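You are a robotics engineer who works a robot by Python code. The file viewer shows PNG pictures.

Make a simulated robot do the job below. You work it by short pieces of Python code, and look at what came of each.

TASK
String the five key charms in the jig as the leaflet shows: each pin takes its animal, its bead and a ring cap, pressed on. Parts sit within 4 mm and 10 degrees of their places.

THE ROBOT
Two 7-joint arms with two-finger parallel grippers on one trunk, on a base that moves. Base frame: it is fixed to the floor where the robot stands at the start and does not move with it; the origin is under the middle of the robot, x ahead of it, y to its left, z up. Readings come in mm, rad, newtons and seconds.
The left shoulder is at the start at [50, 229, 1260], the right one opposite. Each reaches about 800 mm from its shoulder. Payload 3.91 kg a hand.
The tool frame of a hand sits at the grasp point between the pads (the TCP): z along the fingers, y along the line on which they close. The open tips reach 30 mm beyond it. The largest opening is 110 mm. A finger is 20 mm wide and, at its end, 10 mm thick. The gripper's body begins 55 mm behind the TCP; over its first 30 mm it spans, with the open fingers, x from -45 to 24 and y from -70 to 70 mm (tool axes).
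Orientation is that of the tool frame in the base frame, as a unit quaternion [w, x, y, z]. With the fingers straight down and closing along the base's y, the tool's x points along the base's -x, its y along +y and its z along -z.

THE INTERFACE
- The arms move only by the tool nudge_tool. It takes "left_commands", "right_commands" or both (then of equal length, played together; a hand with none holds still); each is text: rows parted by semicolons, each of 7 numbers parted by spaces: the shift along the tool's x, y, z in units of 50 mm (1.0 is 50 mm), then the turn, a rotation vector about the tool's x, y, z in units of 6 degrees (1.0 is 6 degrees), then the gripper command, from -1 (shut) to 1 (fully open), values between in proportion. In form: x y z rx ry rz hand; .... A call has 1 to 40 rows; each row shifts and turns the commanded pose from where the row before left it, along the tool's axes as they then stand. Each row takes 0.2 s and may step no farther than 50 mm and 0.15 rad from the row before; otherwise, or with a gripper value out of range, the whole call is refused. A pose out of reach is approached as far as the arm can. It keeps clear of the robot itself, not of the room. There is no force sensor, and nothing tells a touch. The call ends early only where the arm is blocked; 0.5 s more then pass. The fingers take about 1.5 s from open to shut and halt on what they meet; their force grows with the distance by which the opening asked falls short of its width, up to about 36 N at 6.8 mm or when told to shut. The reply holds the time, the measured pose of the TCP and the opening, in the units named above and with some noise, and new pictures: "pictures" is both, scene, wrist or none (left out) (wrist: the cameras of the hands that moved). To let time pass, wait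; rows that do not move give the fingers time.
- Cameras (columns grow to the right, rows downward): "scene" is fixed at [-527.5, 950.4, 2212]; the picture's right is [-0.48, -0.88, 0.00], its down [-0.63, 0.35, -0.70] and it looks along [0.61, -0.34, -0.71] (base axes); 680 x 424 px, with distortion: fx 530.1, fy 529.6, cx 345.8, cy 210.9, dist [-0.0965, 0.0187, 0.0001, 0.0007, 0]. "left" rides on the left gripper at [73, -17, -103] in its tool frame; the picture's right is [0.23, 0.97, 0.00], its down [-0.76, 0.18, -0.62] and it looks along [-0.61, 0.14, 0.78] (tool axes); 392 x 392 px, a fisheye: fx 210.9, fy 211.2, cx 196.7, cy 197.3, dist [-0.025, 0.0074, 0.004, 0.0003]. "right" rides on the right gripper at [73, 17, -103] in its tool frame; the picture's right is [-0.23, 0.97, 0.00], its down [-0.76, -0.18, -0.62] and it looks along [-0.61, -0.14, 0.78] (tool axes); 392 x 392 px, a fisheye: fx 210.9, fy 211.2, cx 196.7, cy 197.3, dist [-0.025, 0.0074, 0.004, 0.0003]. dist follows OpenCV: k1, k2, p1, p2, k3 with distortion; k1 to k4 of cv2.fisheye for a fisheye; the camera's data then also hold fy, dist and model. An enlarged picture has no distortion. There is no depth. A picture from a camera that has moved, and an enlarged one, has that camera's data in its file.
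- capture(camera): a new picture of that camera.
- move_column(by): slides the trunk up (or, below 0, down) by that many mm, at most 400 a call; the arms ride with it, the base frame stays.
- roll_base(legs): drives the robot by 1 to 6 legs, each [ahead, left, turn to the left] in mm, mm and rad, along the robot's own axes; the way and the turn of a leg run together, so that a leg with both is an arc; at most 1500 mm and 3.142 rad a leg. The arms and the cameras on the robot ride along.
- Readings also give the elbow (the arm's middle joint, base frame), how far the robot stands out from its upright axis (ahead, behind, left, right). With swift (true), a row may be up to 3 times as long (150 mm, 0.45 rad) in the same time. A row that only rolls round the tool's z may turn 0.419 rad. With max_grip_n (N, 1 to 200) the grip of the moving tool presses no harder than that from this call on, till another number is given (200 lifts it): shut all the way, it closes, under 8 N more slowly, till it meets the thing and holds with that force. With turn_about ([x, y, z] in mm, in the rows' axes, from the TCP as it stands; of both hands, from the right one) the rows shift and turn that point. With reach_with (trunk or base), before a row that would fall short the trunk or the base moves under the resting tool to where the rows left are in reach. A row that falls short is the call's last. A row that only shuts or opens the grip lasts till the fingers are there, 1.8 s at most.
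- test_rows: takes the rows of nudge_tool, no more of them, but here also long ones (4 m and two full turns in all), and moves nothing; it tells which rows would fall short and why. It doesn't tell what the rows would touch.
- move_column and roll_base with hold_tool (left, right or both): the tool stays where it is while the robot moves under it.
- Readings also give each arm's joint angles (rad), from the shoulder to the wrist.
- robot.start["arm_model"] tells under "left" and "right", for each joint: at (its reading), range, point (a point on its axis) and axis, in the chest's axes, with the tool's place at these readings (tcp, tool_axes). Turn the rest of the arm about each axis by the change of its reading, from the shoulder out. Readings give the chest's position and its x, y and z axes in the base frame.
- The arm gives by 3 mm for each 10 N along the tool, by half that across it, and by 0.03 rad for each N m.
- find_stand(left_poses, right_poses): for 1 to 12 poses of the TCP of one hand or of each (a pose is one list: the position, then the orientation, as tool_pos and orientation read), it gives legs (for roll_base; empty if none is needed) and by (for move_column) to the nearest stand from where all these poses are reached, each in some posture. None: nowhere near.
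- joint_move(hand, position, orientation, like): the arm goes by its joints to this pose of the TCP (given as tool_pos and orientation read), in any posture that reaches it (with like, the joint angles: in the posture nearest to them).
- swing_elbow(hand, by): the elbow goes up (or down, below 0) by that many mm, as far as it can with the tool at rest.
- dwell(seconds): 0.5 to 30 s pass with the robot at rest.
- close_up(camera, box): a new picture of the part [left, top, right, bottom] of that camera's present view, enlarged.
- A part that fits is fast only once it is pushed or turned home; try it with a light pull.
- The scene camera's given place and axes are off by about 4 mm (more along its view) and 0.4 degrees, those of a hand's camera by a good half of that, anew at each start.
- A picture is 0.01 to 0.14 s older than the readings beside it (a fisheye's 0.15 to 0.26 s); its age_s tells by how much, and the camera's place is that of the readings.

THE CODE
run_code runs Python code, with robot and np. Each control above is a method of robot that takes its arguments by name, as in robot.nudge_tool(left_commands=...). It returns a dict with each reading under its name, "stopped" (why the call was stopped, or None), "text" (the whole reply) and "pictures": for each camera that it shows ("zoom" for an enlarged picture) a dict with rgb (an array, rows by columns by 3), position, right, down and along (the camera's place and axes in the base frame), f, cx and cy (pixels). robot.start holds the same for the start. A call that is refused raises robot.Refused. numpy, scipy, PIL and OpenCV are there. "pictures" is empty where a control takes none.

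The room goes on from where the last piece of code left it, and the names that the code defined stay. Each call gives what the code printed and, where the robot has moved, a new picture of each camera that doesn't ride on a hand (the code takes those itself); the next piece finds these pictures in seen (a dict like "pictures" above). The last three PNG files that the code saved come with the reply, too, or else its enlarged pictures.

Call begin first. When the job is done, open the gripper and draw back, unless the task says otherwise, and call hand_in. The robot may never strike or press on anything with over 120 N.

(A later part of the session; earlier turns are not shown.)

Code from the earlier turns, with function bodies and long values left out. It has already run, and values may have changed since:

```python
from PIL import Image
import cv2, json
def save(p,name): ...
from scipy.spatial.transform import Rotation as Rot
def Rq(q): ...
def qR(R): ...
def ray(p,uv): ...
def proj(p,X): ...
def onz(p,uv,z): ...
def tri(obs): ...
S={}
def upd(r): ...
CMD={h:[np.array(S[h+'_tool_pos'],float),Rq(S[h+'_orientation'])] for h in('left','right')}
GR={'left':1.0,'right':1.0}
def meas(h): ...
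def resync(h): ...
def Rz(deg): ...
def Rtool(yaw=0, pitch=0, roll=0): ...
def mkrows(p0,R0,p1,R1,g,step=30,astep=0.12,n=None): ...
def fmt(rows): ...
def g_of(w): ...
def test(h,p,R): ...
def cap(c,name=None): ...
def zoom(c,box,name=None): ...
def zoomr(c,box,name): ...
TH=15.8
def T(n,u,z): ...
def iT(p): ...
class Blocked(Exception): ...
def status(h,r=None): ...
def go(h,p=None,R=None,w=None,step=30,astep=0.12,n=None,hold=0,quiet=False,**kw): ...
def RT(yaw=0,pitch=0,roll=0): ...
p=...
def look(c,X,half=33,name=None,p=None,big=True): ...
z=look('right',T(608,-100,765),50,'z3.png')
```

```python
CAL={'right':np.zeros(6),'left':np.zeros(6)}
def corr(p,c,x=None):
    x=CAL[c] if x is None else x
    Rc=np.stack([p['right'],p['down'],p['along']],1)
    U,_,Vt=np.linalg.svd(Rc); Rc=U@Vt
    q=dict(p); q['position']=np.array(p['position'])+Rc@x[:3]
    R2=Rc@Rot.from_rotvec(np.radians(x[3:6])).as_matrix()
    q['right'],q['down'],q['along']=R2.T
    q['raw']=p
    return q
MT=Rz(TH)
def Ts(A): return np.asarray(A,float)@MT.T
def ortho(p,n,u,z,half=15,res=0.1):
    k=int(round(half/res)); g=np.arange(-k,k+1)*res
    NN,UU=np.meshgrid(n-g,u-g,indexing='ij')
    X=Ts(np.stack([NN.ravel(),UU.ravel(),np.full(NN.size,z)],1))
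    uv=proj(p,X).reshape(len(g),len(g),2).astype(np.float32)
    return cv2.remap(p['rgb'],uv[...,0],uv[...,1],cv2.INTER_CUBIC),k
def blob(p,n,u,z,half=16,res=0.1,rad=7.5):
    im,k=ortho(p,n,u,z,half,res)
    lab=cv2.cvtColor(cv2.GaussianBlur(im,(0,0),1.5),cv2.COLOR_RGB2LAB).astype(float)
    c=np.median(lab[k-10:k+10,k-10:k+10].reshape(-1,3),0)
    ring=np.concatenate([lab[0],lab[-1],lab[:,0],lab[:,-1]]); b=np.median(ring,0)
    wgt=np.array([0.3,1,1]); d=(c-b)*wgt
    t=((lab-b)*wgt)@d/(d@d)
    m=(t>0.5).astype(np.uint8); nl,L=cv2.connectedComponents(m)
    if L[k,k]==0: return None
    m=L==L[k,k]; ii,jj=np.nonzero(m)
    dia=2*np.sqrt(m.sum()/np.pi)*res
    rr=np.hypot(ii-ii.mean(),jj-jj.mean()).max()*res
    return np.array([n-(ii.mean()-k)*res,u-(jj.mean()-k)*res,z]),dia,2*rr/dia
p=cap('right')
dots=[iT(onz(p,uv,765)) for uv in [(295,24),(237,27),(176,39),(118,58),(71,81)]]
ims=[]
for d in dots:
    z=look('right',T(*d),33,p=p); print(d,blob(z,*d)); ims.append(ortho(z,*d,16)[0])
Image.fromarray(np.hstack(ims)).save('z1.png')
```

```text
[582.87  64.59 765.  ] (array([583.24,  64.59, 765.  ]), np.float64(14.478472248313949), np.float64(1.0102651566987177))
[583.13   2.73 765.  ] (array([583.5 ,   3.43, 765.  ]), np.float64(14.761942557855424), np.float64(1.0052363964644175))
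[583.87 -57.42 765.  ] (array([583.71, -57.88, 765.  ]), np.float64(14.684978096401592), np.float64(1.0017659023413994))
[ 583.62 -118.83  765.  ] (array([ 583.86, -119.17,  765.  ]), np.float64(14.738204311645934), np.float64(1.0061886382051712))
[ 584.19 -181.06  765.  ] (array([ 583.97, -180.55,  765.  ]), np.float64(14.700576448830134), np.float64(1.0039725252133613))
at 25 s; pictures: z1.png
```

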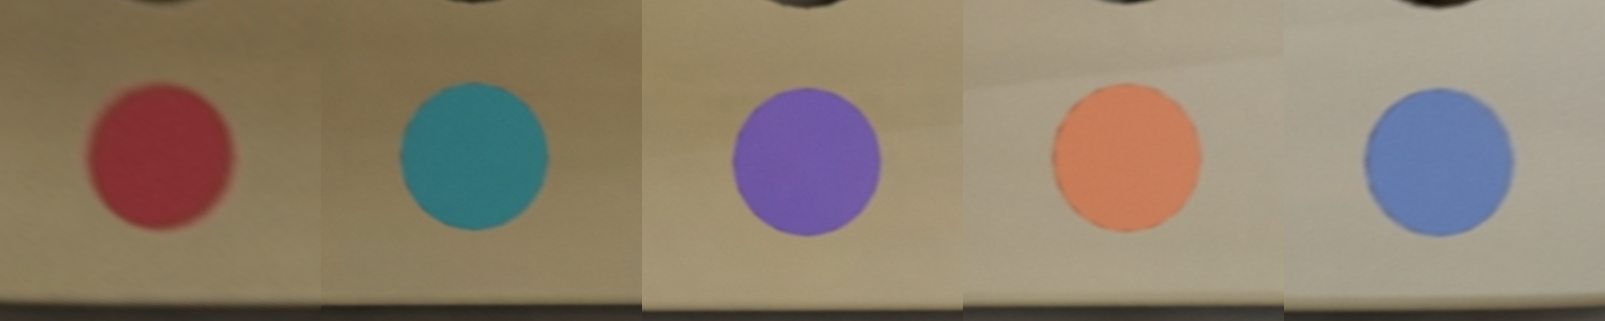

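```python
DOT=[np.array([583,57-58*i,777.]) for i in range(5)]
def grab_dots(c,idx=range(5)):
    p=cap(c); out=[]
    for i in idx:
        d=DOT[i]; uv=proj(p,T(*d))[0]
        if np.hypot(uv[0]-196,uv[1]-197)>175 or uv[1]>215 or uv[1]<25: continue
        z=look(c,T(*d),33,p=p); b=blob(z,*d)
        if b is None or b[2]>1.06 or not 12<b[1]<16: continue
        out.append((i,z,proj(z,T(*b[0]))[0],b))
    return out
OBS=[]; k=0
poses=[((640,-40,900),(0,0)),((600,-40,870),(0,0)),((590,20,850),(0,-10)),((560,-60,860),(0,0)),((600,-30,880),(-30,0)),((590,-40,880),(-60,0)),((585,-60,880),(-90,0)),((585,0,860),(-90,0)),((600,0,900),(-45,15)),((600,0,880),(0,20)),((600,-20,880),(25,0))]
for pp,(yw,pt) in poses:
    go('right',T(*pp),RT(yw,pt)); upd(robot.dwell(seconds=0.5))
    if iT(S['right_elbow'])[1]<-290: print('elbow near wall'); break
    o=grab_dots('right'); OBS.append(o)
    print('   ',[(i,b[0][:2].round(1).tolist(),round(b[1],1)) for i,z,uv,b in o])
```

```text
right t=25.3 T-pos [641.54 -40.4  898.2 ] err [ 1.54 -0.4  -1.8 ] rot [-0.36  0.07 -0.06] w 110.2 elb [ 440. -249. 1163.] stop None
    [(0, [583.3, 60.2], np.float64(13.8)), (1, [583.4, 2.4], np.float64(13.9)), (2, [583.6, -55.5], np.float64(13.9)), (3, [583.7, -113.5], np.float64(13.9)), (4, [583.9, -171.6], np.float64(13.9))]
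right t=26.7 T-pos [600.97 -40.15 870.4 ] err [ 0.97 -0.15  0.4 ] rot [-0.34 -0.05 -0.06] w 110.2 elb [ 420. -264. 1141.] stop None
    [(0, [582.9, 61.3], np.float64(14.0)), (1, [583.2, 3.0], np.float64(14.1)), (2, [583.5, -55.3], np.float64(14.0)), (3, [583.7, -113.6], np.float64(14.0)), (4, [584.1, -171.8], np.float64(14.0))]
right t=28.2 T-pos [587.58  19.76 847.5 ] err [-2.42 -0.24 -2.5 ] rot [-0.26  0.15 -0.09] w 110.2 elb [ 480. -226. 1142.] stop None
    [(0, [583.3, 59.2], np.float64(14.0)), (1, [583.5, 0.9], np.float64(14.1)), (3, [583.8, -116.0], np.float64(14.0)), (4, [584.0, -174.6], np.float64(14.1))]
right t=29.7 T-pos [558.58 -59.23 858.8 ] err [-1.42  0.77 -1.2 ] rot [-0.03  0.23  0.07] w 110.2 elb [ 378. -287. 1120.] stop None
    [(0, [582.4, 59.4], np.float64(13.8)), (1, [582.5, 1.4], np.float64(14.0)), (2, [582.6, -56.7], np.float64(13.9)), (3, [582.8, -114.8], np.float64(13.9))]
right t=31.6 T-pos [599.38 -31.07 879.3 ] err [-0.62 -1.07 -0.7 ] rot [-0.11  0.01 -0.05] w 110.2 elb [ 424. -264. 1136.] stop None
    [(0, [583.4, 59.7], np.float64(13.9)), (1, [583.5, 1.4], np.float64(14.1)), (2, [583.9, -57.0], np.float64(14.0)), (3, [584.0, -115.4], np.float64(14.0))]
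right t=33.4 T-pos [589.38 -39.26 879.9 ] err [-0.62  0.74 -0.1 ] rot [-0.23  0.34 -0.21] w 110.2 elb [ 413. -273. 1132.] stop None
    [(0, [582.8, 58.9], np.float64(13.8)), (1, [583.1, 1.1], np.float64(13.9)), (2, [583.2, -56.6], np.float64(13.9)), (3, [583.3, -114.4], np.float64(13.9))]
right t=35.2 T-pos [585.32 -59.83 879.7 ] err [ 0.32  0.17 -0.3 ] rot [ 0.    0.   -0.27] w 110.2 elb [ 392. -280. 1126.] stop None
    [(1, [583.0, 1.9], np.float64(14.0)), (2, [583.2, -56.0], np.float64(13.9)), (3, [583.5, -113.7], np.float64(13.9)), (4, [583.7, -171.4], np.float64(13.9))]
right t=36.9 T-pos [585.09  -1.88 859.3 ] err [ 0.09 -1.88 -0.7 ] rot [-0.16 -0.02 -0.11] w 110.2 elb [ 444. -254. 1139.] stop None
    [(0, [582.4, 60.1], np.float64(13.9)), (1, [582.7, 1.9], np.float64(14.0)), (2, [583.0, -56.1], np.float64(13.9))]
right t=39.1 T-pos [599.62   0.97 901.  ] err [-0.38  0.97  1.  ] rot [-0.25 -0.02 -0.05] w 110.2 elb [ 462. -233. 1174.] stop None
    [(0, [582.8, 59.8], np.float64(13.9)), (1, [583.0, 1.7], np.float64(14.0)), (2, [583.1, -56.3], np.float64(13.9)), (3, [583.4, -114.4], np.float64(14.0))]
right t=41.5 T-pos [600.14  -0.11 878.9 ] err [ 0.14 -0.11 -1.1 ] rot [-0.28 -0.03 -0.33] w 110.2 elb [ 425. -265. 1140.] stop None
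    [(0, [582.5, 60.4], np.float64(14.0)), (1, [582.6, 2.1], np.float64(14.1)), (2, [582.9, -56.3], np.float64(14.0)), (3, [583.1, -114.6], np.float64(14.0)), (4, [583.3, -173.0], np.float64(14.0))]
right t=43.3 T-pos [601.31 -19.87 878.3 ] err [ 1.31  0.13 -1.7 ] rot [0.13 0.29 0.06] w 110.2 elb [ 435. -257. 1146.] stop None
    [(0, [582.1, 60.5], np.float64(14.0)), (1, [582.2, 2.2], np.float64(14.0)), (2, [582.4, -56.0], np.float64(13.9)), (3, [582.7, -114.2], np.float64(14.0)), (4, [582.8, -172.5], np.float64(14.0))]
at 44 s; pictures: scene, 162_zoom.png, 163_zoom.png, 164_zoom.png
```

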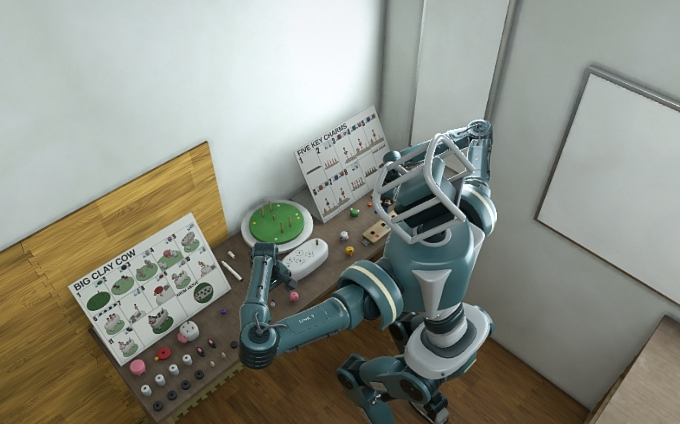

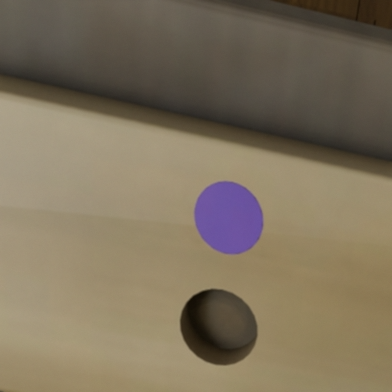

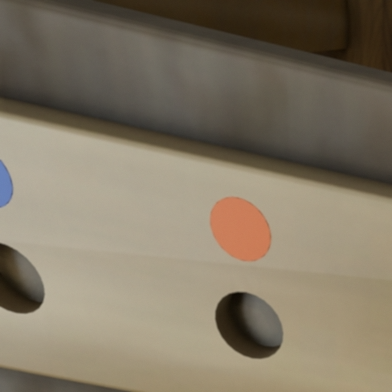

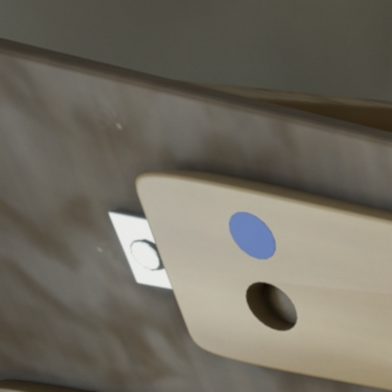

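```python
from scipy.optimize import least_squares
def jigpts(j): return np.array([[j[0]+i*j[4]*np.sin(np.radians(j[3])),j[1]-i*j[4]*np.cos(np.radians(j[3])),j[2]] for i in range(5)])
def resid(x,OBS=OBS,c='right'):
    J=Ts(jigpts(x[6:11])); out=[]
    for o in OBS:
        for i,z,uv,b in o:
            q=corr(z,c,x[:6]); oo,d=ray(q,uv); v=J[i]-oo; out+=list(v-d*(v@d))
    return np.r_[out,x[:3]/2*0.5,x[3:6]/0.25*0.5]
f=least_squares(resid,np.r_[np.zeros(6),583,60,777,0,58]); print(f.x, np.std(f.fun))
k=0
for o in OBS:
    r=f.fun[k:k+3*len(o)].reshape(-1,3); k+=3*len(o); print(iT(r.mean(0)),r.std(0))
# per-pose camera pose from the dots alone
```

```text
[ -1.24  -0.34   0.69   0.05   0.35  -0.13 582.19  59.61 776.73   0.48  57.9 ] 0.3820386617204695
[-0.43 -0.31  0.07] [0.08 0.13 0.13]
[-0.16 -0.74 -0.02] [0.21 0.2  0.25]
[-0.34  0.7  -0.41] [0.21 0.1  0.24]
[0.64 0.42 0.31] [0.13 0.2  0.05]
[-0.49  0.45 -0.26] [0.06 0.18 0.17]
[0.1  0.38 0.01] [0.11 0.34 0.09]
[ 0.02 -0.46  0.27] [0.04 0.15 0.22]
[ 0.12 -0.43  0.13] [0.11 0.08 0.09]
[-0.17  0.09 -0.06] [0.04 0.08 0.02]
[ 0.06  0.13 -0.12] [0.08 0.2  0.13]
[ 0.68 -0.09  0.11] [0.05 0.21 0.08]
at 44 s; pictures: none, as the robot has not moved
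```

```python
CAL['right']=f.x[:6].copy(); JIG=f.x[6:11].copy(); DOT=list(jigpts(JIG)); ZJ=JIG[2]
MLOG={'left':[],'right':[]}
def cap(c,name=None):
    p=robot.capture(camera=c)['pictures'][c]
    if name: save(p,name)
    if c!='scene':
        tp,tR=meas(c); Rc=np.stack([p['right'],p['down'],p['along']],1)
        MLOG[c].append((tR.T@(p['position']-tp),tR.T@Rc))
        return corr(p,c)
    return p
def zoom(c,box,name=None):
    p=robot.close_up(camera=c,box=[int(round(b)) for b in box])['pictures']['zoom']
    if name: save(p,name)
    return corr(p,c) if c!='scene' else p
def blobL(p,n,u,z,half=13,res=0.1):
    im,k=ortho(p,n,u,z,half,res)
    L=cv2.GaussianBlur(im,(0,0),1.5).astype(float).mean(2)
    pts=[]
    for a in np.radians(np.arange(0,360,5)):
        rr=np.arange(55,105); v=cv2.remap(L.astype(np.float32),(k+rr*np.cos(a)).astype(np.float32)[None],(k+rr*np.sin(a)).astype(np.float32)[None],cv2.INTER_LINEAR)[0]
        j=np.argmax(np.diff(v)); r=rr[j]+.5; pts.append([r*np.cos(a),r*np.sin(a)])
    pts=np.array(pts)*res
    s=least_squares(lambda x:np.hypot(*(pts-x[:2]).T)-x[2],[0,0,7.5],loss='soft_l1',f_scale=0.1).x
    return np.array([n-s[1],u-s[0],z]),2*s[2]
go('right',T(650,-50,890),RT(0,0)); upd(robot.dwell(seconds=0.5)); p=cap('right')
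for d in DOT:
    z=look('right',T(d[0]+11,d[1],d[2]),33,p=p); b=blob(z,*d); h=blobL(z,d[0]+23,d[1],d[2]); print(b[0]-d,h[0]-b[0],h[1])
print(MLOG['right'][-1])
go('right',T(640,-90,900),RT(0,35)); upd(robot.dwell(seconds=0.5)); p=cap('right','z1.png')
zs1=look('right',T(700,-110,800),45,'z2.png',p=p)
zs2=look('right',T(700,-200,800),45,'z3.png',p=p)
```

```text
right t=45.0 T-pos [648.51 -50.28 887.9 ] err [-1.49 -0.28 -2.1 ] rot [-0.11 -0.02 -0.17] w 110.2 elb [ 440. -254. 1154.] stop None
[-0.19  0.82  0.  ] [23.03  0.16  0.  ] 16.744569242639418
[-0.17  0.52  0.  ] [23.01  0.19  0.  ] 16.75912012860525
[-0.14  0.25  0.  ] [23.    0.23  0.  ] 16.753305474815466
[-0.11  0.1   0.  ] [23.    0.29  0.  ] 16.752284627301684
[-0.06  0.01  0.  ] [23.01  0.33  0.  ] 16.686941212815725
(array([  72.75,   18.63, -103.92]), array([[-0.23, -0.76, -0.61],
       [ 0.97, -0.18, -0.14],
       [ 0.  , -0.62,  0.78]]))
right t=47.0 T-pos [638.74 -91.78 900.2 ] err [-1.26 -1.78  0.2 ] rot [ 0.05  0.48 -0.1 ] w 110.2 elb [ 322. -303. 1101.] stop None
at 48 s; pictures: scene, z1.png, z2.png, z3.png
```

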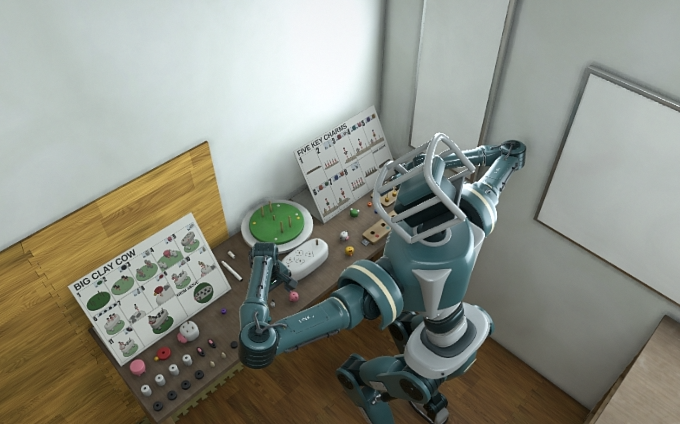

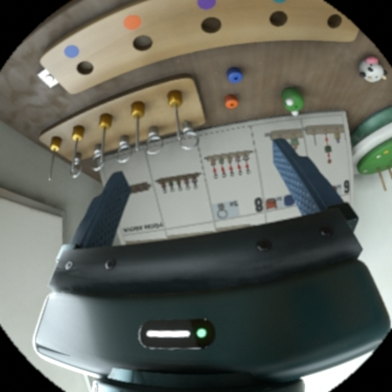

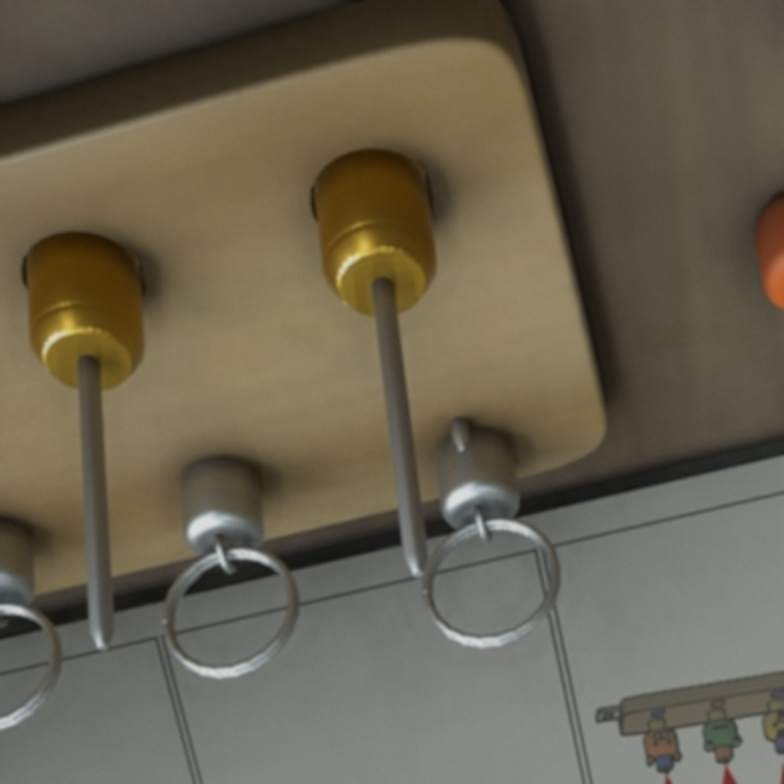

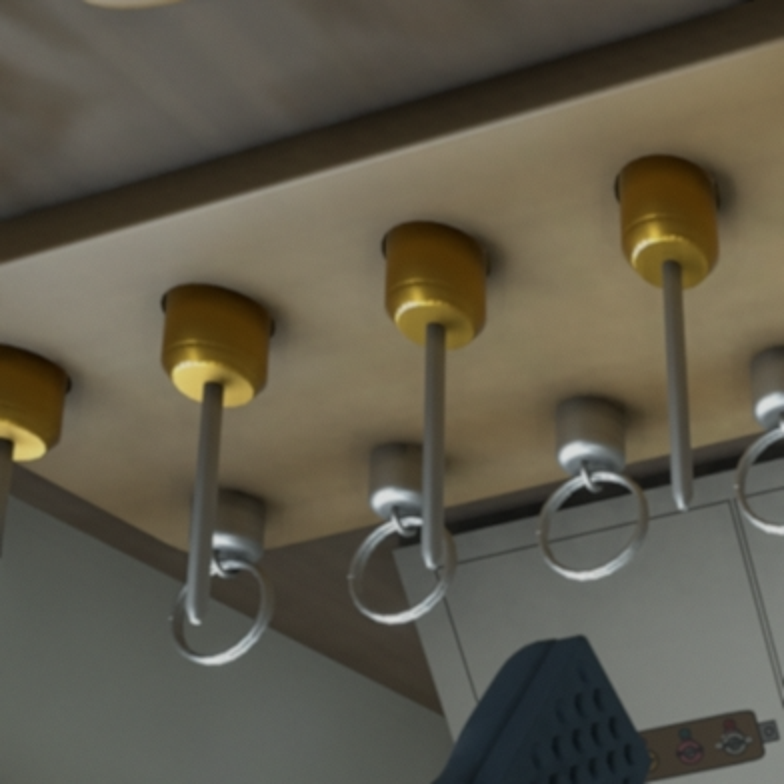

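```python
print([m[0] for m in MLOG['right']])
def camR(p): return np.stack([p['right'],p['down'],p['along']],1)
for o,(pp,(yw,pt)) in zip(OBS,poses):
    z=o[0][1]; R=RT(yw,pt)
    print(R.T@(z['position']-T(*pp)), iT(z['position']-T(*pp)-R@np.array([73,17,-103.])), np.degrees(Rot.from_matrix(R.T@camR(z)).as_rotvec()))
```

```text
[array([  72.75,   18.63, -103.92]), array([  73.6 ,   17.13, -102.71])]
[  72.36   19.78 -100.  ] [ 0.64  2.78 -3.  ] [-27.03 -34.74  98.78]
[  73.14   19.26 -104.1 ] [-0.14  2.26  1.1 ] [-27.28 -34.62  98.69]
[  74.84   17.11 -101.85] [-2.02  0.11 -0.81] [-27.19 -34.62  98.79]
[  74.56   18.14 -102.4 ] [-1.56  1.14 -0.6 ] [-27.01 -34.38  98.85]
[  73.9    17.71 -102.8 ] [-0.43  1.07 -0.2 ] [-27.19 -34.83  98.69]
[  74.11   17.26 -101.  ] [-0.33  1.09 -2.  ] [-26.98 -34.88  98.83]
[  74.75   16.23 -102.1 ] [-0.77  1.75 -0.9 ] [-27.37 -34.59  98.87]
[  73.66   16.69 -102.  ] [-0.31  0.66 -1.  ] [-27.35 -34.69  98.78]
[  74.55   18.08 -103.11] [-0.31  1.84 -0.3 ] [-27.37 -34.75  98.78]
[  74.11   19.33 -103.17] [-1.11  2.33 -0.22] [-27.11 -34.88  98.88]
[  73.52   18.25 -102.3 ] [-1.    0.91 -0.7 ] [-27.37 -34.35  98.97]
at 48 s; pictures: none, as the robot has not moved
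```

```python
go('right',T(700,-110,900),RT(-90,10)); upd(robot.dwell(seconds=0.5)); p=cap('right','z1.png')
zt1=look('right',T(700,-110,800),50,'z2.png',p=p)
zt2=look('right',T(705,-200,800),50,'z3.png',p=p)
```

```text
right t=50.7 T-pos [ 700.2  -110.74  899.4 ] err [ 0.2  -0.74 -0.6 ] rot [-0.28  0.4  -0.59] w 110.2 elb [ 458. -241. 1137.] stop None
at 51 s; pictures: scene, z1.png, z2.png, z3.png
```

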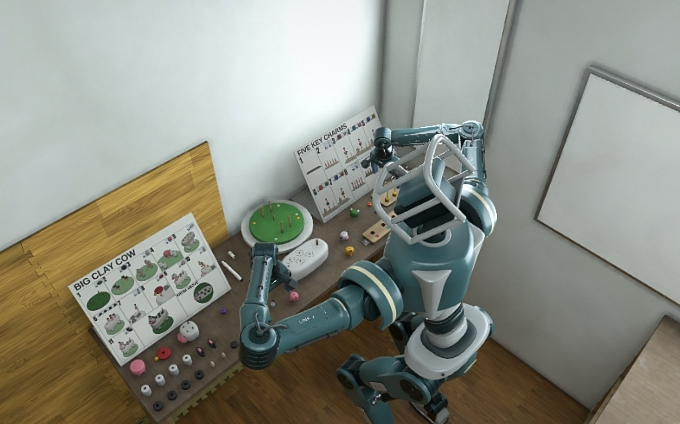

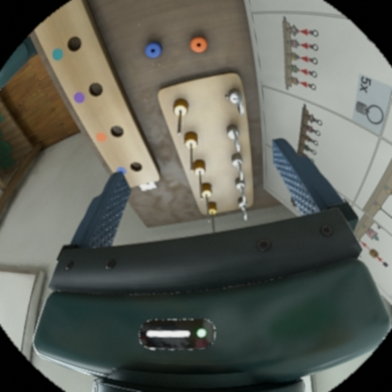

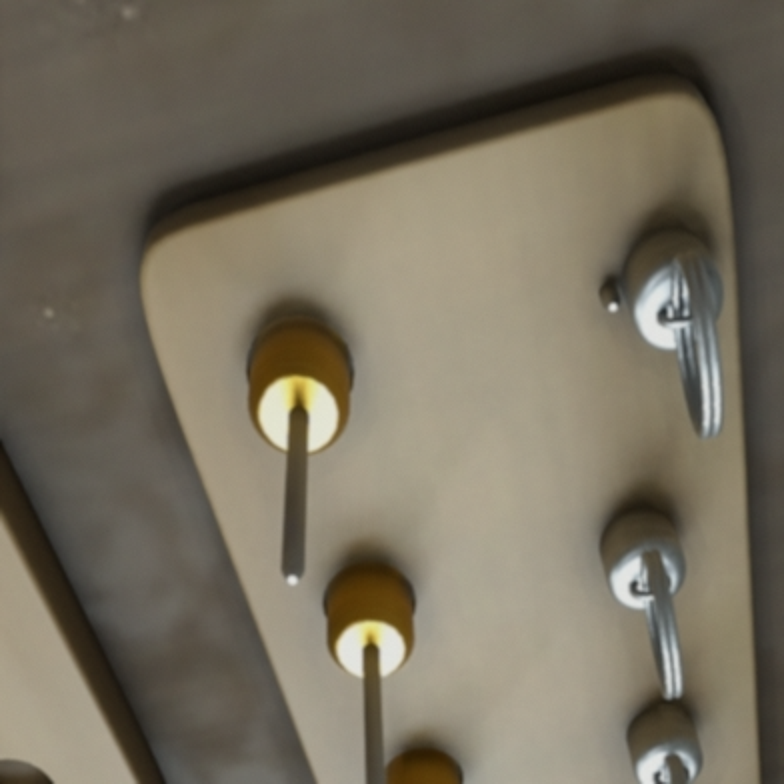

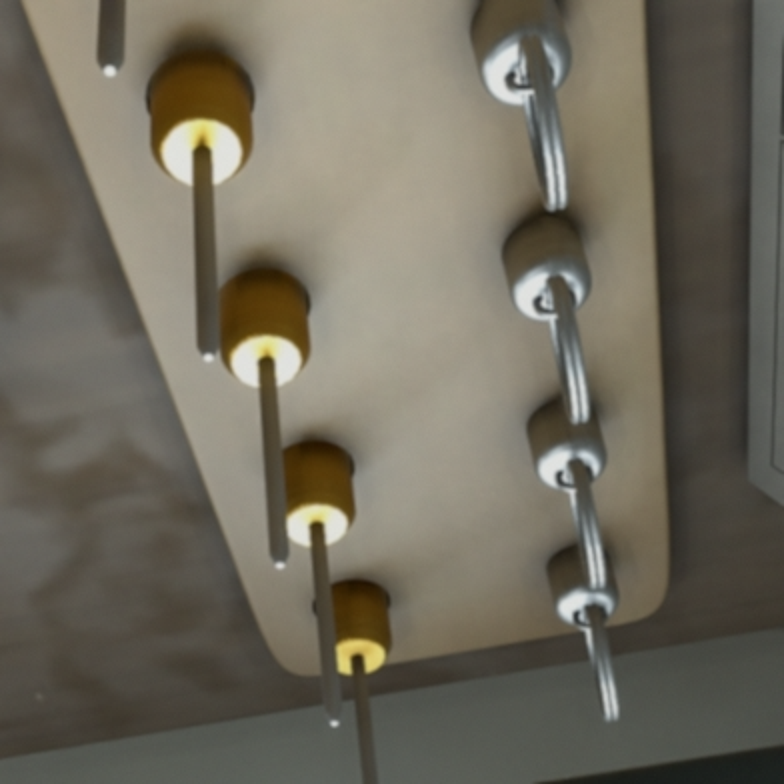

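```python
def h2(uv): return ((uv[0]+.5)/2-.5,(uv[1]+.5)/2-.5)
def tri2(*obs):
    X,e=tri([(p,h2(uv)) for p,uv in obs]); return iT(X),e
print('tip1',tri2((zs1,(418,574)),(zt1,(292,580))))
print('jun1',tri2((zs1,(384,284)),(zt1,(298,413))))
print('tip2',tri2((zs1,(102,647)),(zs2,(683,507)),(zt2,(208,357))))
print('jun2',tri2((zs1,(89,362)),(zs2,(672,266)),(zt2,(202,151))))
print('tip3',tri2((zs2,(434,568)),(zt2,(279,565))))
print('jun3',tri2((zs2,(435,328)),(zt2,(265,361))))
print('tip4',tri2((zs2,(195,623)),(zt2,(334,723))))
print('jun4',tri2((zs2,(213,387)),(zt2,(317,526))))
print('peg',tri2((zs1,(461,447)),(zt1,(613,308))))
print('cap1 top',tri2((zs1,(481,508)),(zt1,(676,308))))
print('cap1 ringtop',tri2((zs1,(497,643)),(zt1,(709,405))))
print('cap2 top',tri2((zs1,(222,537)),(zt1,(645,580)),(zt2,(524,68))))
print('cap3 top',tri2((zs2,(592,462)),(zt2,(550,295))))
print('cap4 top',tri2((zs2,(398,505)),(zt2,(570,470))))
print('rack corner hole edges', tri2((zs1,(372,188)),(zt1,(301,370))))
# base width
for (a,b,zz_) in [((250,395),(350,395),785)]: print(np.linalg.norm(onz(zt1,h2(a),zz_)-onz(zt1,h2(b),zz_)))
print('hole',np.linalg.norm(onz(zt1,h2((247,370)),772)-onz(zt1,h2((354,374)),772)))
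print('rod',np.linalg.norm(onz(zt1,h2((282,560)),830)-onz(zt1,h2((305,560)),830)))
```

```text
tip1 (array([ 685.49, -108.83,  831.51]), [0.61, 0.61])
jun1 (array([ 685.64, -108.55,  784.59]), [0.43, 0.43])
tip2 (array([ 686.08, -152.81,  831.29]), [0.44, 0.53, 0.97])
jun2 (array([ 686.29, -152.72,  784.51]), [0.36, 0.27, 0.62])
tip3 (array([ 686.71, -196.69,  831.94]), [0.77, 0.77])
jun3 (array([ 686.68, -197.2 ,  784.74]), [0.48, 0.48])
tip4 (array([ 687.33, -241.38,  831.72]), [0.67, 0.67])
jun4 (array([ 687.49, -241.77,  784.68]), [0.63, 0.63])
peg (array([ 736.38, -108.81,  774.18]), [0.57, 0.57])
cap1 top (array([ 745.03, -108.12,  780.95]), [0.65, 0.65])
cap1 ringtop (array([ 744.43, -109.11,  808.95]), [1.4, 1.4])
cap2 top (array([ 736.43, -153.26,  781.18]), [0.83, 0.68, 0.15])
cap3 top (array([ 736.82, -196.83,  781.75]), [1.04, 1.04])
cap4 top (array([ 737.51, -242.76,  780.65]), [0.93, 0.93])
rack corner hole edges (array([ 685.61, -108.88,  767.8 ]), [0.77, 0.77])
15.400706690355461
hole 17.293416127881304
rod 3.0405101681325832
at 51 s; pictures: none, as the robot has not moved
```

```python
AM=robot.start['arm_model']
def fk(h,q,pts=False):
    m=AM[h]; P=np.array(m['point'],float); A=np.array(m['axis'],float); tcp=np.array(m['tcp'],float); R=np.array(m['tool_axes'],float).T
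    P=P.copy();A=A.copy()
    for i in range(7):
        Q=Rot.from_rotvec(A[i]/np.linalg.norm(A[i])*(q[i]-m['at'][i])).as_matrix()
        tcp=P[i]+Q@(tcp-P[i]); R=Q@R
        P[i+1:]=P[i]+(P[i+1:]-P[i])@Q.T; A[i+1:]=A[i+1:]@Q.T
    C=np.array(S['chest axes']).T; c=np.array(S['chest position'])
    if pts: return c+C@tcp,C@R,c+P@C.T
    return c+C@tcp,C@R
for h in('left','right'): print(iT(fk(h,S[h+'_joint angles'])[0]),iT(S[h+'_tool_pos']),S[h+'_joint angles'])
def ik(h,p,R,q0,w=3.):
    rg=np.array(AM[h]['range']); q0=np.clip(q0,rg[:,0]+.01,rg[:,1]-.01)
    def f(q):
        a,b=fk(h,q); return np.r_[a-p,200*Rot.from_matrix(b@R.T).as_rotvec(),w*0.1*(q-q0)]
    s=least_squares(f,q0,bounds=(rg[:,0],rg[:,1])); return s.x,np.linalg.norm(s.fun[:6])
for q0 in ([1.9,.4,2.0,2.0,1.5,1.1,1.5],[1.9,.4,2.0,2.0,1.5,-1.1,1.5],[1.9,.4,2,2,-1.5,1.1,-1.5],[1.9,.4,2,2,1.5,-1.1,-1.5]):
    for p,R in [(T(560,480,980),RT(0)),(T(670,200,790),RT(0)),(T(717,661,780),RT(0)),(T(605,260,900),RT(-90,60))]:
        q,e=ik('left',p,R,np.array(q0)); print(q,round(e,1),iT(fk('left',q,True)[2][3]))
    print()
```

```text
[550.56 560.8  931.75] [551.25 560.9  931.8 ] [-0.447, 1.801, 0.485, 2.262, 1.749, -1.459, 0.785]
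[ 699.07 -110.96  898.55] [ 700.01 -110.68  899.4 ] [1.888, 0.972, -2.004, 1.698, -1.55, 1.503, -0.876]
[ 2.71 -0.4   2.57  2.21  0.82  1.02  2.14] 41.9 [ 410.01  347.49 1343.64]
[ 1.44 -0.4   2.57  0.34  0.89  1.52  3.  ] 147.4 [ 559.96  347.32 1033.86]
[ 1.66 -0.15  2.1   1.36  1.35  1.09  2.02] 0.0 [ 583.49  427.96 1104.96]
[ 1.96 -0.4   2.57  1.84  1.66  1.89  0.26] 94.2 [ 548.99  347.33 1181.66]

[ 2.71 -0.4   2.57  2.21  0.82  1.02  2.14] 41.9 [ 410.01  347.49 1343.64]
[ 1.44 -0.4   2.57  0.34  0.89  1.52  3.  ] 147.4 [ 559.96  347.32 1033.86]
[1.85 0.01 2.44 1.36 0.97 0.85 2.14] 0.0 [ 576.83  473.54 1158.56]
[ 0.36  0.3  -0.32  2.08  1.33 -1.54 -0.7 ] 0.0 [396.75 544.25 814.34]

[ 2.71 -0.4   2.57  2.21 -2.32 -1.02 -1.  ] 41.9 [ 410.    347.49 1343.65]
[ 1.33 -0.4   2.57  0.03 -2.45 -1.65  0.38] 114.0 [ 552.21  347.33 1002.22]
[ 1.84 -0.    2.42  1.36 -2.15 -0.86 -1.01] 0.0 [ 577.47  470.86 1156.32]
[ 1.96 -0.4   2.57  1.84  1.66  1.89  0.26] 94.2 [ 548.99  347.33 1181.66]

[ 2.97  0.41  2.57  2.51  2.86 -0.14 -0.4 ] 152.2 [ 340.21  593.09 1359.37]
[ 2.97  2.57  2.31  2.36  2.86  1.09 -2.06] 248.7 [241.97 615.24 820.69]
[ 1.75 -0.09  2.25  1.36  1.19  0.98  2.06] 0.0 [ 582.19  445.69 1130.66]
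[ 2.97  2.57  2.57  2.45  0.74 -0.72 -0.53] 137.4 [245.58 618.49 822.2 ]
at 51 s; pictures: none, as the robot has not moved
```

```python
for p,R in [(T(540,330,900),RT(-80,45)),(T(520,260,870),RT(-70,45)),(T(500,200,860),RT(-60,45))]:
    test('left',p,R)
go('right',T(640,-60,890),RT(0,0),w=28,hold=6); upd(robot.dwell(seconds=0.5)); p=cap('right','z1.png')
FB=[150,120,250,220]
z28=zoom('right',FB); Image.fromarray(z28['rgb']).resize((784,784),Image.BICUBIC).save('z2.png')
go('right',w=0,hold=5); upd(robot.dwell(seconds=0.5)); p=cap('right')
z0=zoom('right',FB); Image.fromarray(z0['rgb']).resize((784,784),Image.BICUBIC).save('z3.png')
print(S['right_gripper_width'],np.mean([m[0] for m in MLOG['right']],0))
```

```text
every row is in reach
left hand would fall short: row 5, 6, 7 (row 5: joint 4 at its end (1 is at the shoulder); short by 24.0 mm and 0.105 rad; another posture of the arm reaches the last pose; with reach_with the robot looks for a place from which the rows are in reach)
left hand would fall short: row 4, 5, 6, 7 (row 4: joint 4 at its end (1 is at the shoulder); short by 37.0 mm and 0.122 rad; another posture of the arm reaches the last pose; with reach_with the robot looks for a place from which the rows are in reach)
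right t=55.2 T-pos [640.55 -61.53 889.7 ] err [ 0.55 -1.53 -0.3 ] rot [-0.26  0.2  -0.29] w 27.9 elb [ 424. -267. 1124.] stop None
right t=57.5 T-pos [640.55 -61.53 889.7 ] err [ 0.55 -1.53 -0.3 ] rot [-0.26  0.2  -0.29] w 0.0 elb [ 427. -268. 1123.] stop None
0.0 [  74.48   17.85 -103.25]
at 58 s; pictures: scene, z1.png, z2.png, z3.png
```

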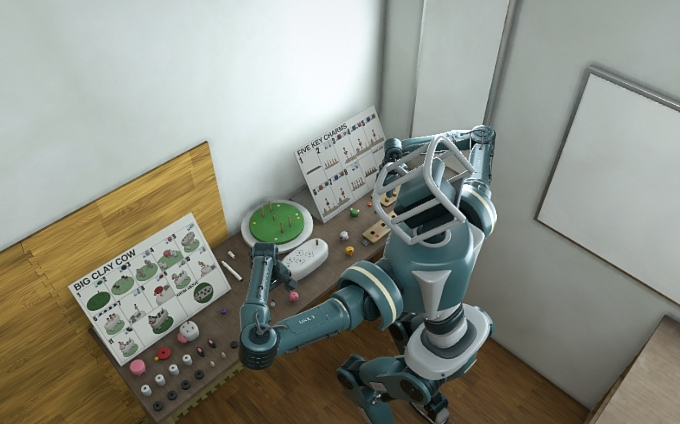

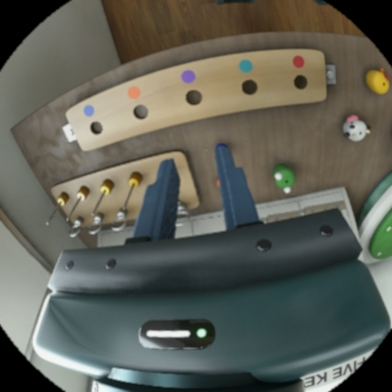

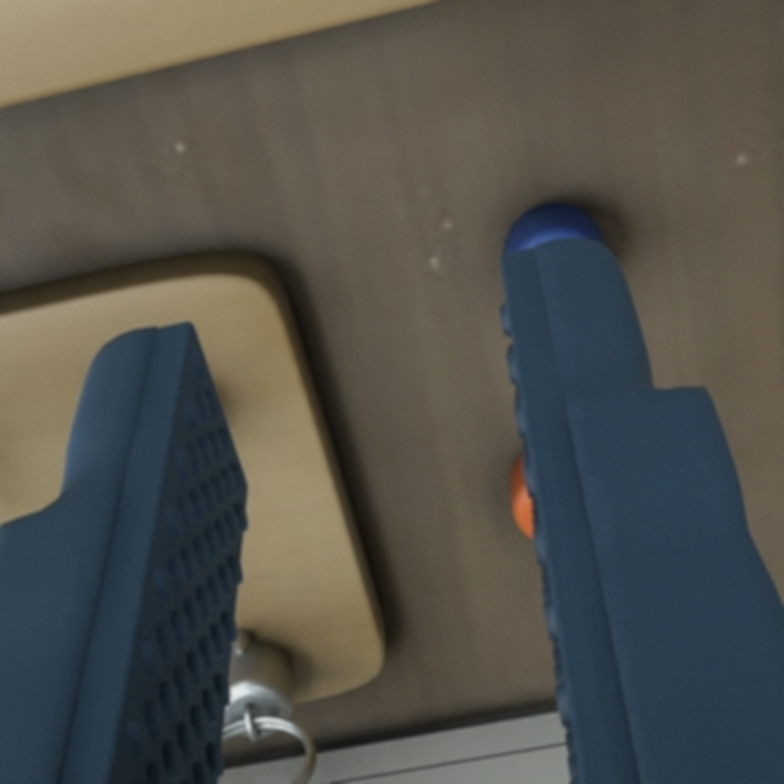

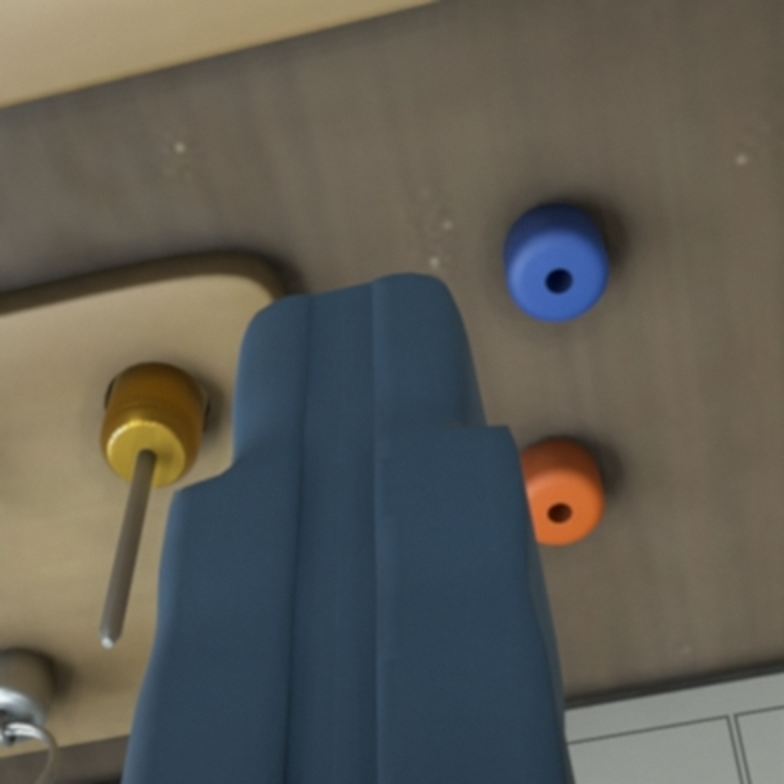

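```python
def orth(R): U,_,Vt=np.linalg.svd(R); return U@Vt
RM={'right':orth(np.mean([m[1] for m in MLOG['right']],0))}; print(np.round(RM['right'],4).tolist())
a=np.radians(13.2)
TM={'right':np.array([73,17,-103.]),'left':np.array([73,-17,-103.])}
def intool(p,c):
    # picture re-expressed in the tool frame
    x=CAL[c]; q=dict(p); q['position']=TM[c]+RM[c]@x[:3]
    q['right'],q['down'],q['along']=(RM[c]@Rot.from_rotvec(np.radians(x[3:6])).as_matrix()).T
    return q
for z_,uvs in [(z28,[(191,323),(247,488),(503,253)]),(z0,[(341,288),(309,294),(373,281)])]:
    for uv in uvs: print(onz(intool(z_,'right'),h2(uv),30))
go('left',T(540,330,900),RT(-80,45)); upd(robot.dwell(seconds=0.5)); p=cap('left','z1.png')
zl=look('left',T(640,-60,900),33,'z2.png',p=p)
zl2=look('left',T(605,30,777),33,'z3.png',p=p)
```

```text
[[-0.2267, -0.7611, -0.6077], [0.974, -0.1766, -0.1422], [0.0009, -0.6242, 0.7813]]
[  8.21 -15.67  30.  ]
[-11.29 -15.53  30.  ]
[ 8.7  14.63 30.  ]
[ 8.58 -0.84 30.  ]
[ 8.65 -3.93 30.  ]
[ 8.62  2.25 30.  ]
left t=61.3 T-pos [540.29 328.61 898.3 ] err [ 0.29 -1.39 -1.7 ] rot [-0.   -0.08  0.05] w 110.0 elb [ 435.  712. 1178.] stop None
at 62 s; pictures: scene, z1.png, z2.png, z3.png
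```

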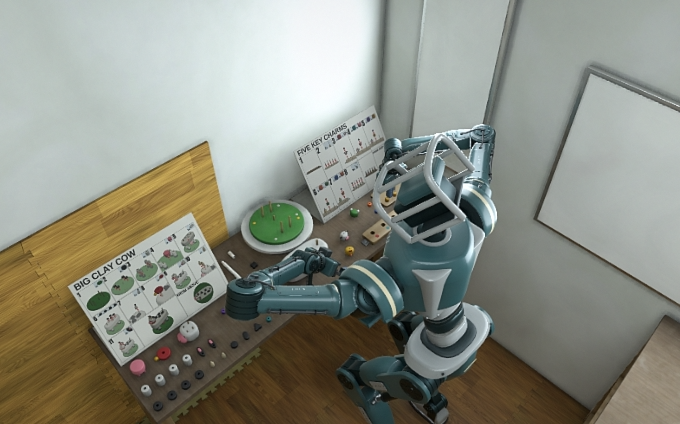

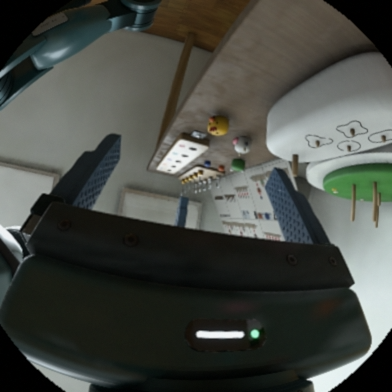

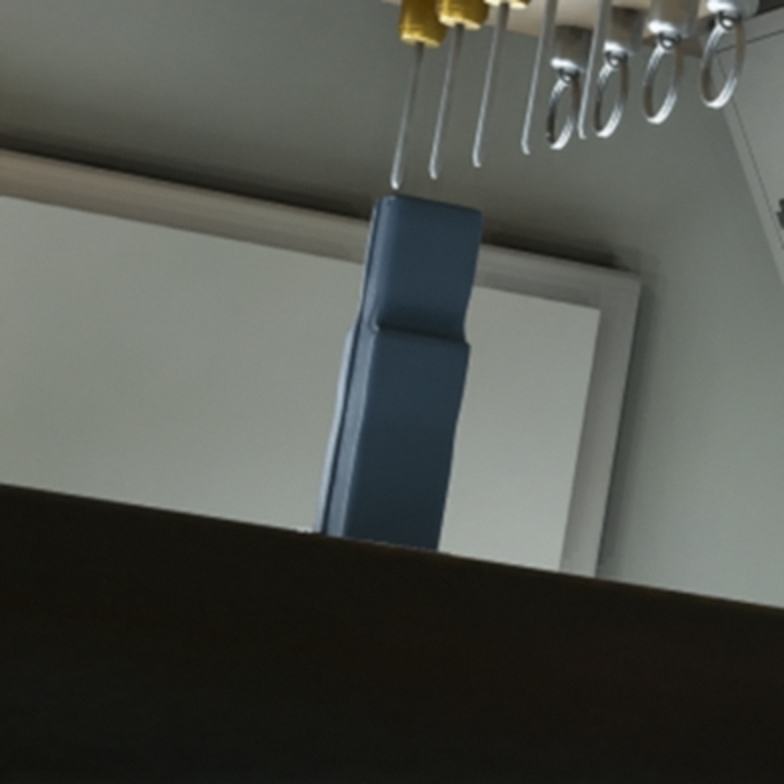

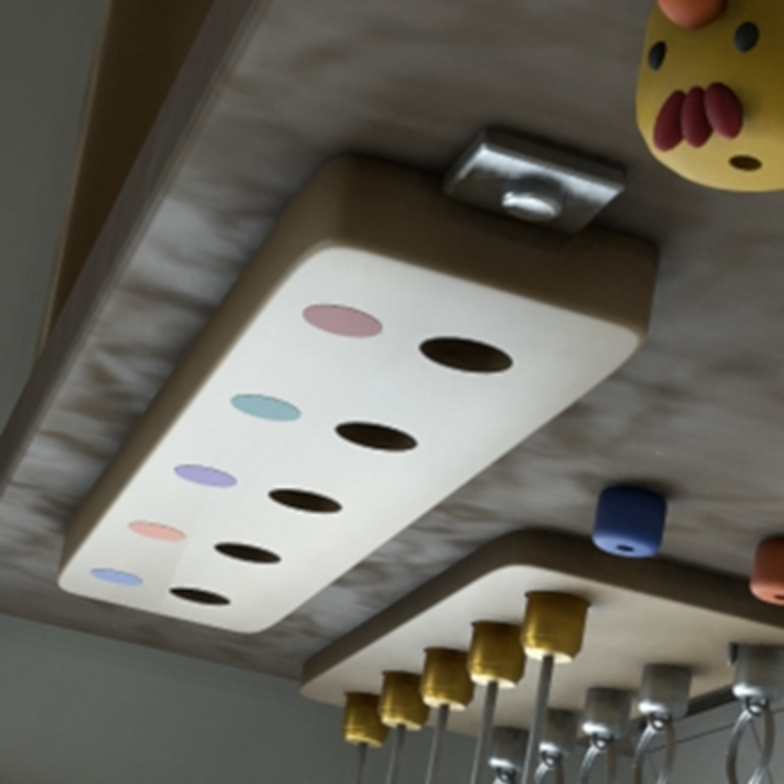

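```python
from PIL import ImageDraw
def view(p,X,half=40,N=784,up=None):
    o=np.array(p['position']); a=np.array(X,float)-o; D=np.linalg.norm(a); a/=D
    if up is None: up=np.array([0,0,1.]) if abs(a[2])<0.93 else T(1,0,0)
    r=np.cross(a,up); r/=np.linalg.norm(r); d=np.cross(a,r)
    f=N/2*D/half; c=(N-1)/2
    g=(np.arange(N)-c)/f; xx,yy=np.meshgrid(g,g)
    P=o+100*(xx.reshape(-1,1)*r+yy.reshape(-1,1)*d+a)
    uv=proj(p,P).reshape(N,N,2).astype(np.float32)
    return dict(rgb=cv2.remap(p['rgb'],uv[...,0],uv[...,1],cv2.INTER_CUBIC),position=o,right=r,down=d,along=a,f=f,cx=c,cy=c)
def see(c,Xt,half=40,name=None,p=None,N=784,up=None,marks=None,gain=1):
    X=T(*Xt)
    if p is None: p=cap(c)
    D=np.linalg.norm(X-p['position']); hp=float(np.clip(half/D*211*1.15,33,150))
    z=look(c,X,hp,p=p); v=view(z,X,half,N,up); v['src']=z
    if name: show(v,name,marks,gain)
    return v
def show(v,name,marks=None,gain=1):
    im=Image.fromarray(np.clip(v['rgb'].astype(float)*gain,0,255).astype(np.uint8)); dr=ImageDraw.Draw(im)
    for m in (marks or []):
        m=np.array(m,float)
        uv=proj(v,Ts(np.atleast_2d(m)))
        if len(uv)==1:
            u,w=uv[0]; dr.line([u-7,w,u+7,w],fill=(0,255,0)); dr.line([u,w-7,u,w+7],fill=(0,255,0))
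        else: dr.line([tuple(x) for x in uv],fill=(0,255,0))
    if name: im.save(name)
    return im
def circ(c,r): 
    a=np.linspace(0,2*np.pi,49); return np.stack([c[0]+r*np.cos(a),c[1]+r*np.sin(a),np.full(49,c[2])],1)
def triT(*obs):
    X,e=tri(list(obs)); return iT(X),e
def onzT(v,uv,z): return iT(onz(v,uv,z))
def onplane(v,uv,ax,val):
    o,d=ray(v,uv); o,d=iT(o),iT(d); return o+d*(val-o[ax])/d[ax]
HOLE=[d+np.array([23.0,0.19,0]) for d in DOT]
# left camera: rotation fix from the dots
zz_=look('left',T(600,0,777),33)
obsL=[(zl2,h2(uv),DOT[i]) for i,uv in enumerate([(342,320),(265,407),(205,475),(157,531),(116,577)])]+[(zl2,h2(uv),HOLE[i]) for i,uv in enumerate([(466,355),(376,436),(305,500),(247,552),(199,596)])]
def rl(x): return np.r_[np.concatenate([(proj(corr(z['raw'],'left',x),T(*X))[0]-uv) for z,uv,X in obsL]),x[:3]/2*.4,x[3:]/.25*.4]
fl=least_squares(rl,np.zeros(6)); print(fl.x,fl.fun.std()); CAL['left']=fl.x
pl=cap('left')
vl=see('left',(640,-60,865),30,'z1.png',p=pl,gain=1.5)
vl2=see('left',(650,0,770),60,'z2.png',p=pl)
vr=see('right',(675,0,770),45,'z3.png')
```

```text
[-4.94  0.4   1.59 -0.09  0.31  0.03] 0.29346042726358285
at 62 s; pictures: z1.png, z2.png, z3.png
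```

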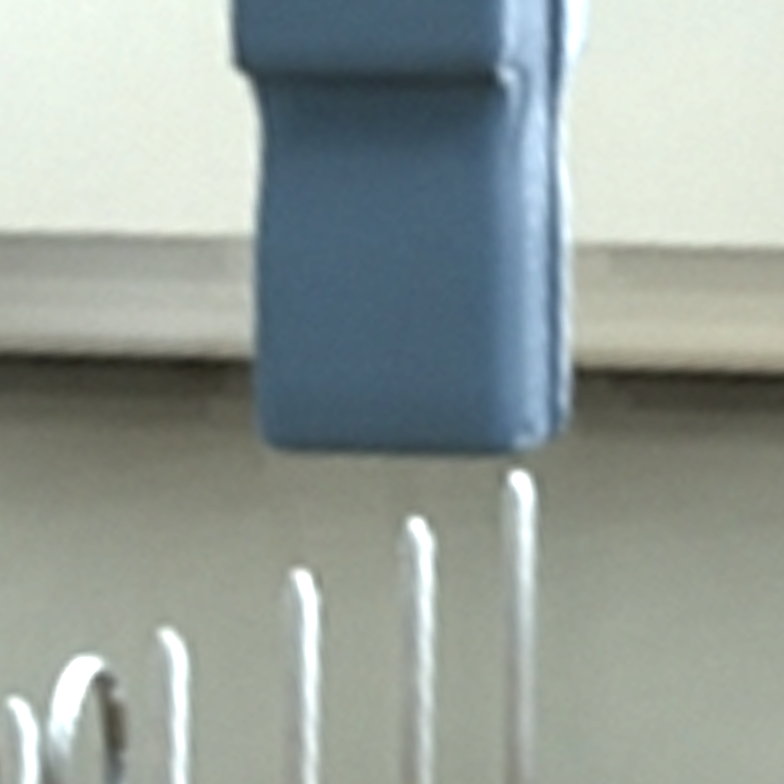

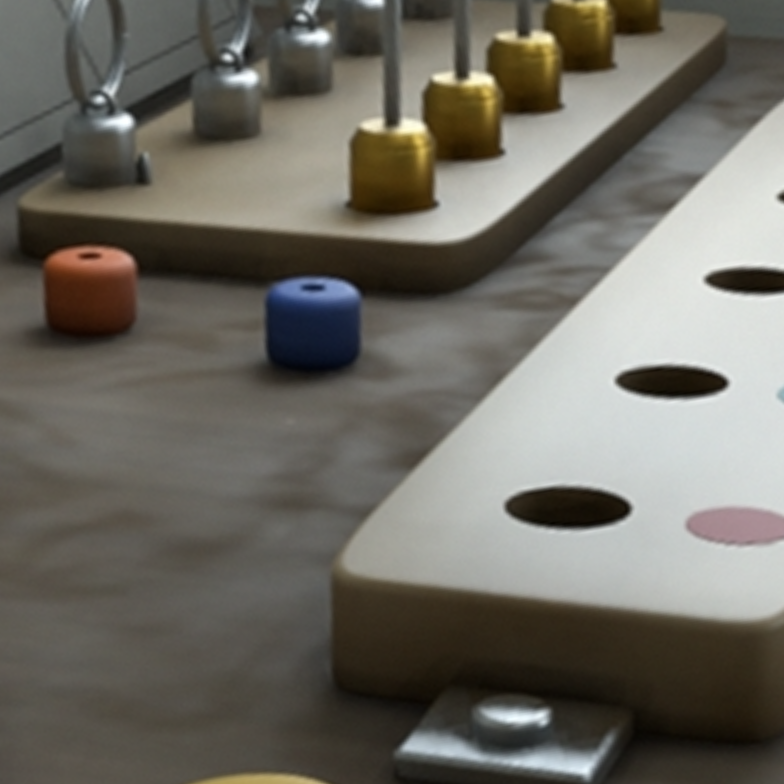

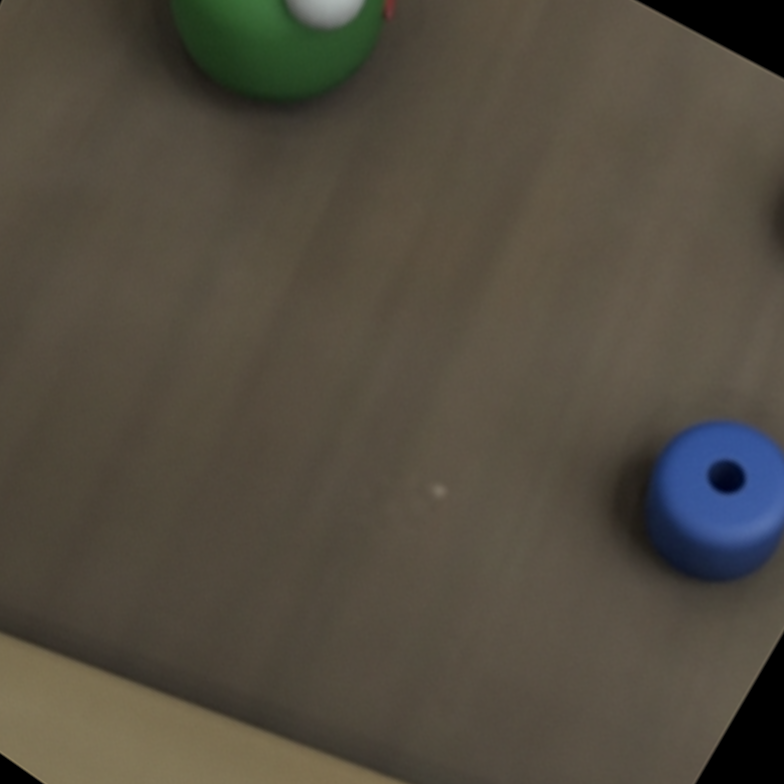

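```python
def tool_from(p,c):
    # true tool pose from a corrected picture
    x=CAL[c]; Rc=camR(p); Rm=RM[c]@Rot.from_rotvec(np.radians(x[3:6])).as_matrix(); tm=TM[c]+RM[c]@x[:3]
    R=Rc@Rm.T; return p['position']-R@tm,R
tp,tR=tool_from(vr['src'],'right'); print('tool',iT(tp),np.degrees(Rot.from_matrix(tR@RT().T).as_rotvec()),'tip',iT(tp+tR@[0,0,30]))
for uv in [(262,450),(400,453),(520,452)]: print('fingertip',onplane(vl,uv,1,-53))
B,e=triT((vl2,(313,287)),(vr,(727,477))); print('blue top',B,e)
print('blue bottom front',onplane(vl2,(313,370),1,B[1]+6),'width',onplane(vl2,(266,325),1,B[1])-onplane(vl2,(361,325),1,B[1]))
print('hole dia',np.linalg.norm(onzT(vr,(708,477),B[2])-onzT(vr,(746,477),B[2])))
print('pin1 jun',onplane(vl2,(393,125),1,-108.6),'rack hole',onplane(vl2,(393,204),1,-108.6), onplane(vl2,(349,175),1,-108.6)-onplane(vl2,(436,175),1,-108.6))
print('pin5 tip',onplane(vl,(519,470),1,-285.5),'pin4',onplane(vl,(416,517),1,-241.4),'pin2',onplane(vl,(168,629),1,-152.8))
c=onzT(vl2,(450,597),ZJ); print('jig edge',c,'table',onplane(vl2,(435,704),1,c[1]))
print('cap1',[onplane(vl2,uv,1,-108.1) for uv in [(63,150),(136,150),(100,113),(100,181)]])
```

```text
tool [638.09 -59.86 889.27] [-0.33  0.17 -0.22] tip [637.96 -60.   859.27]
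fingertip [648.25 -53.   861.01]
fingertip [637.37 -53.   861.11]
fingertip [628.01 -53.   861.48]
blue top [677.03 -39.14 773.58] [0.09, 0.09]
blue bottom front [675.01 -33.14 761.15] width [16.89  0.   -1.61]
hole dia 4.204429732100652
pin1 jun [ 686.68 -108.6   785.3 ] rack hole [ 686.68 -108.6   770.2 ] [17.13  0.   -1.36]
pin5 tip [ 688.58 -285.5   832.14] pin4 [ 688.18 -241.4   832.17] pin2 [ 687.3  -152.8   832.37]
jig edge [609.92  95.61 776.73] table [611.78  95.61 762.35]
cap1 [array([ 753.66, -108.1 ,  775.51]), array([ 738.38, -108.1 ,  776.69]), array([ 745.67, -108.1 ,  783.38]), array([ 746.07, -108.1 ,  769.98])]
at 62 s; pictures: none, as the robot has not moved
```

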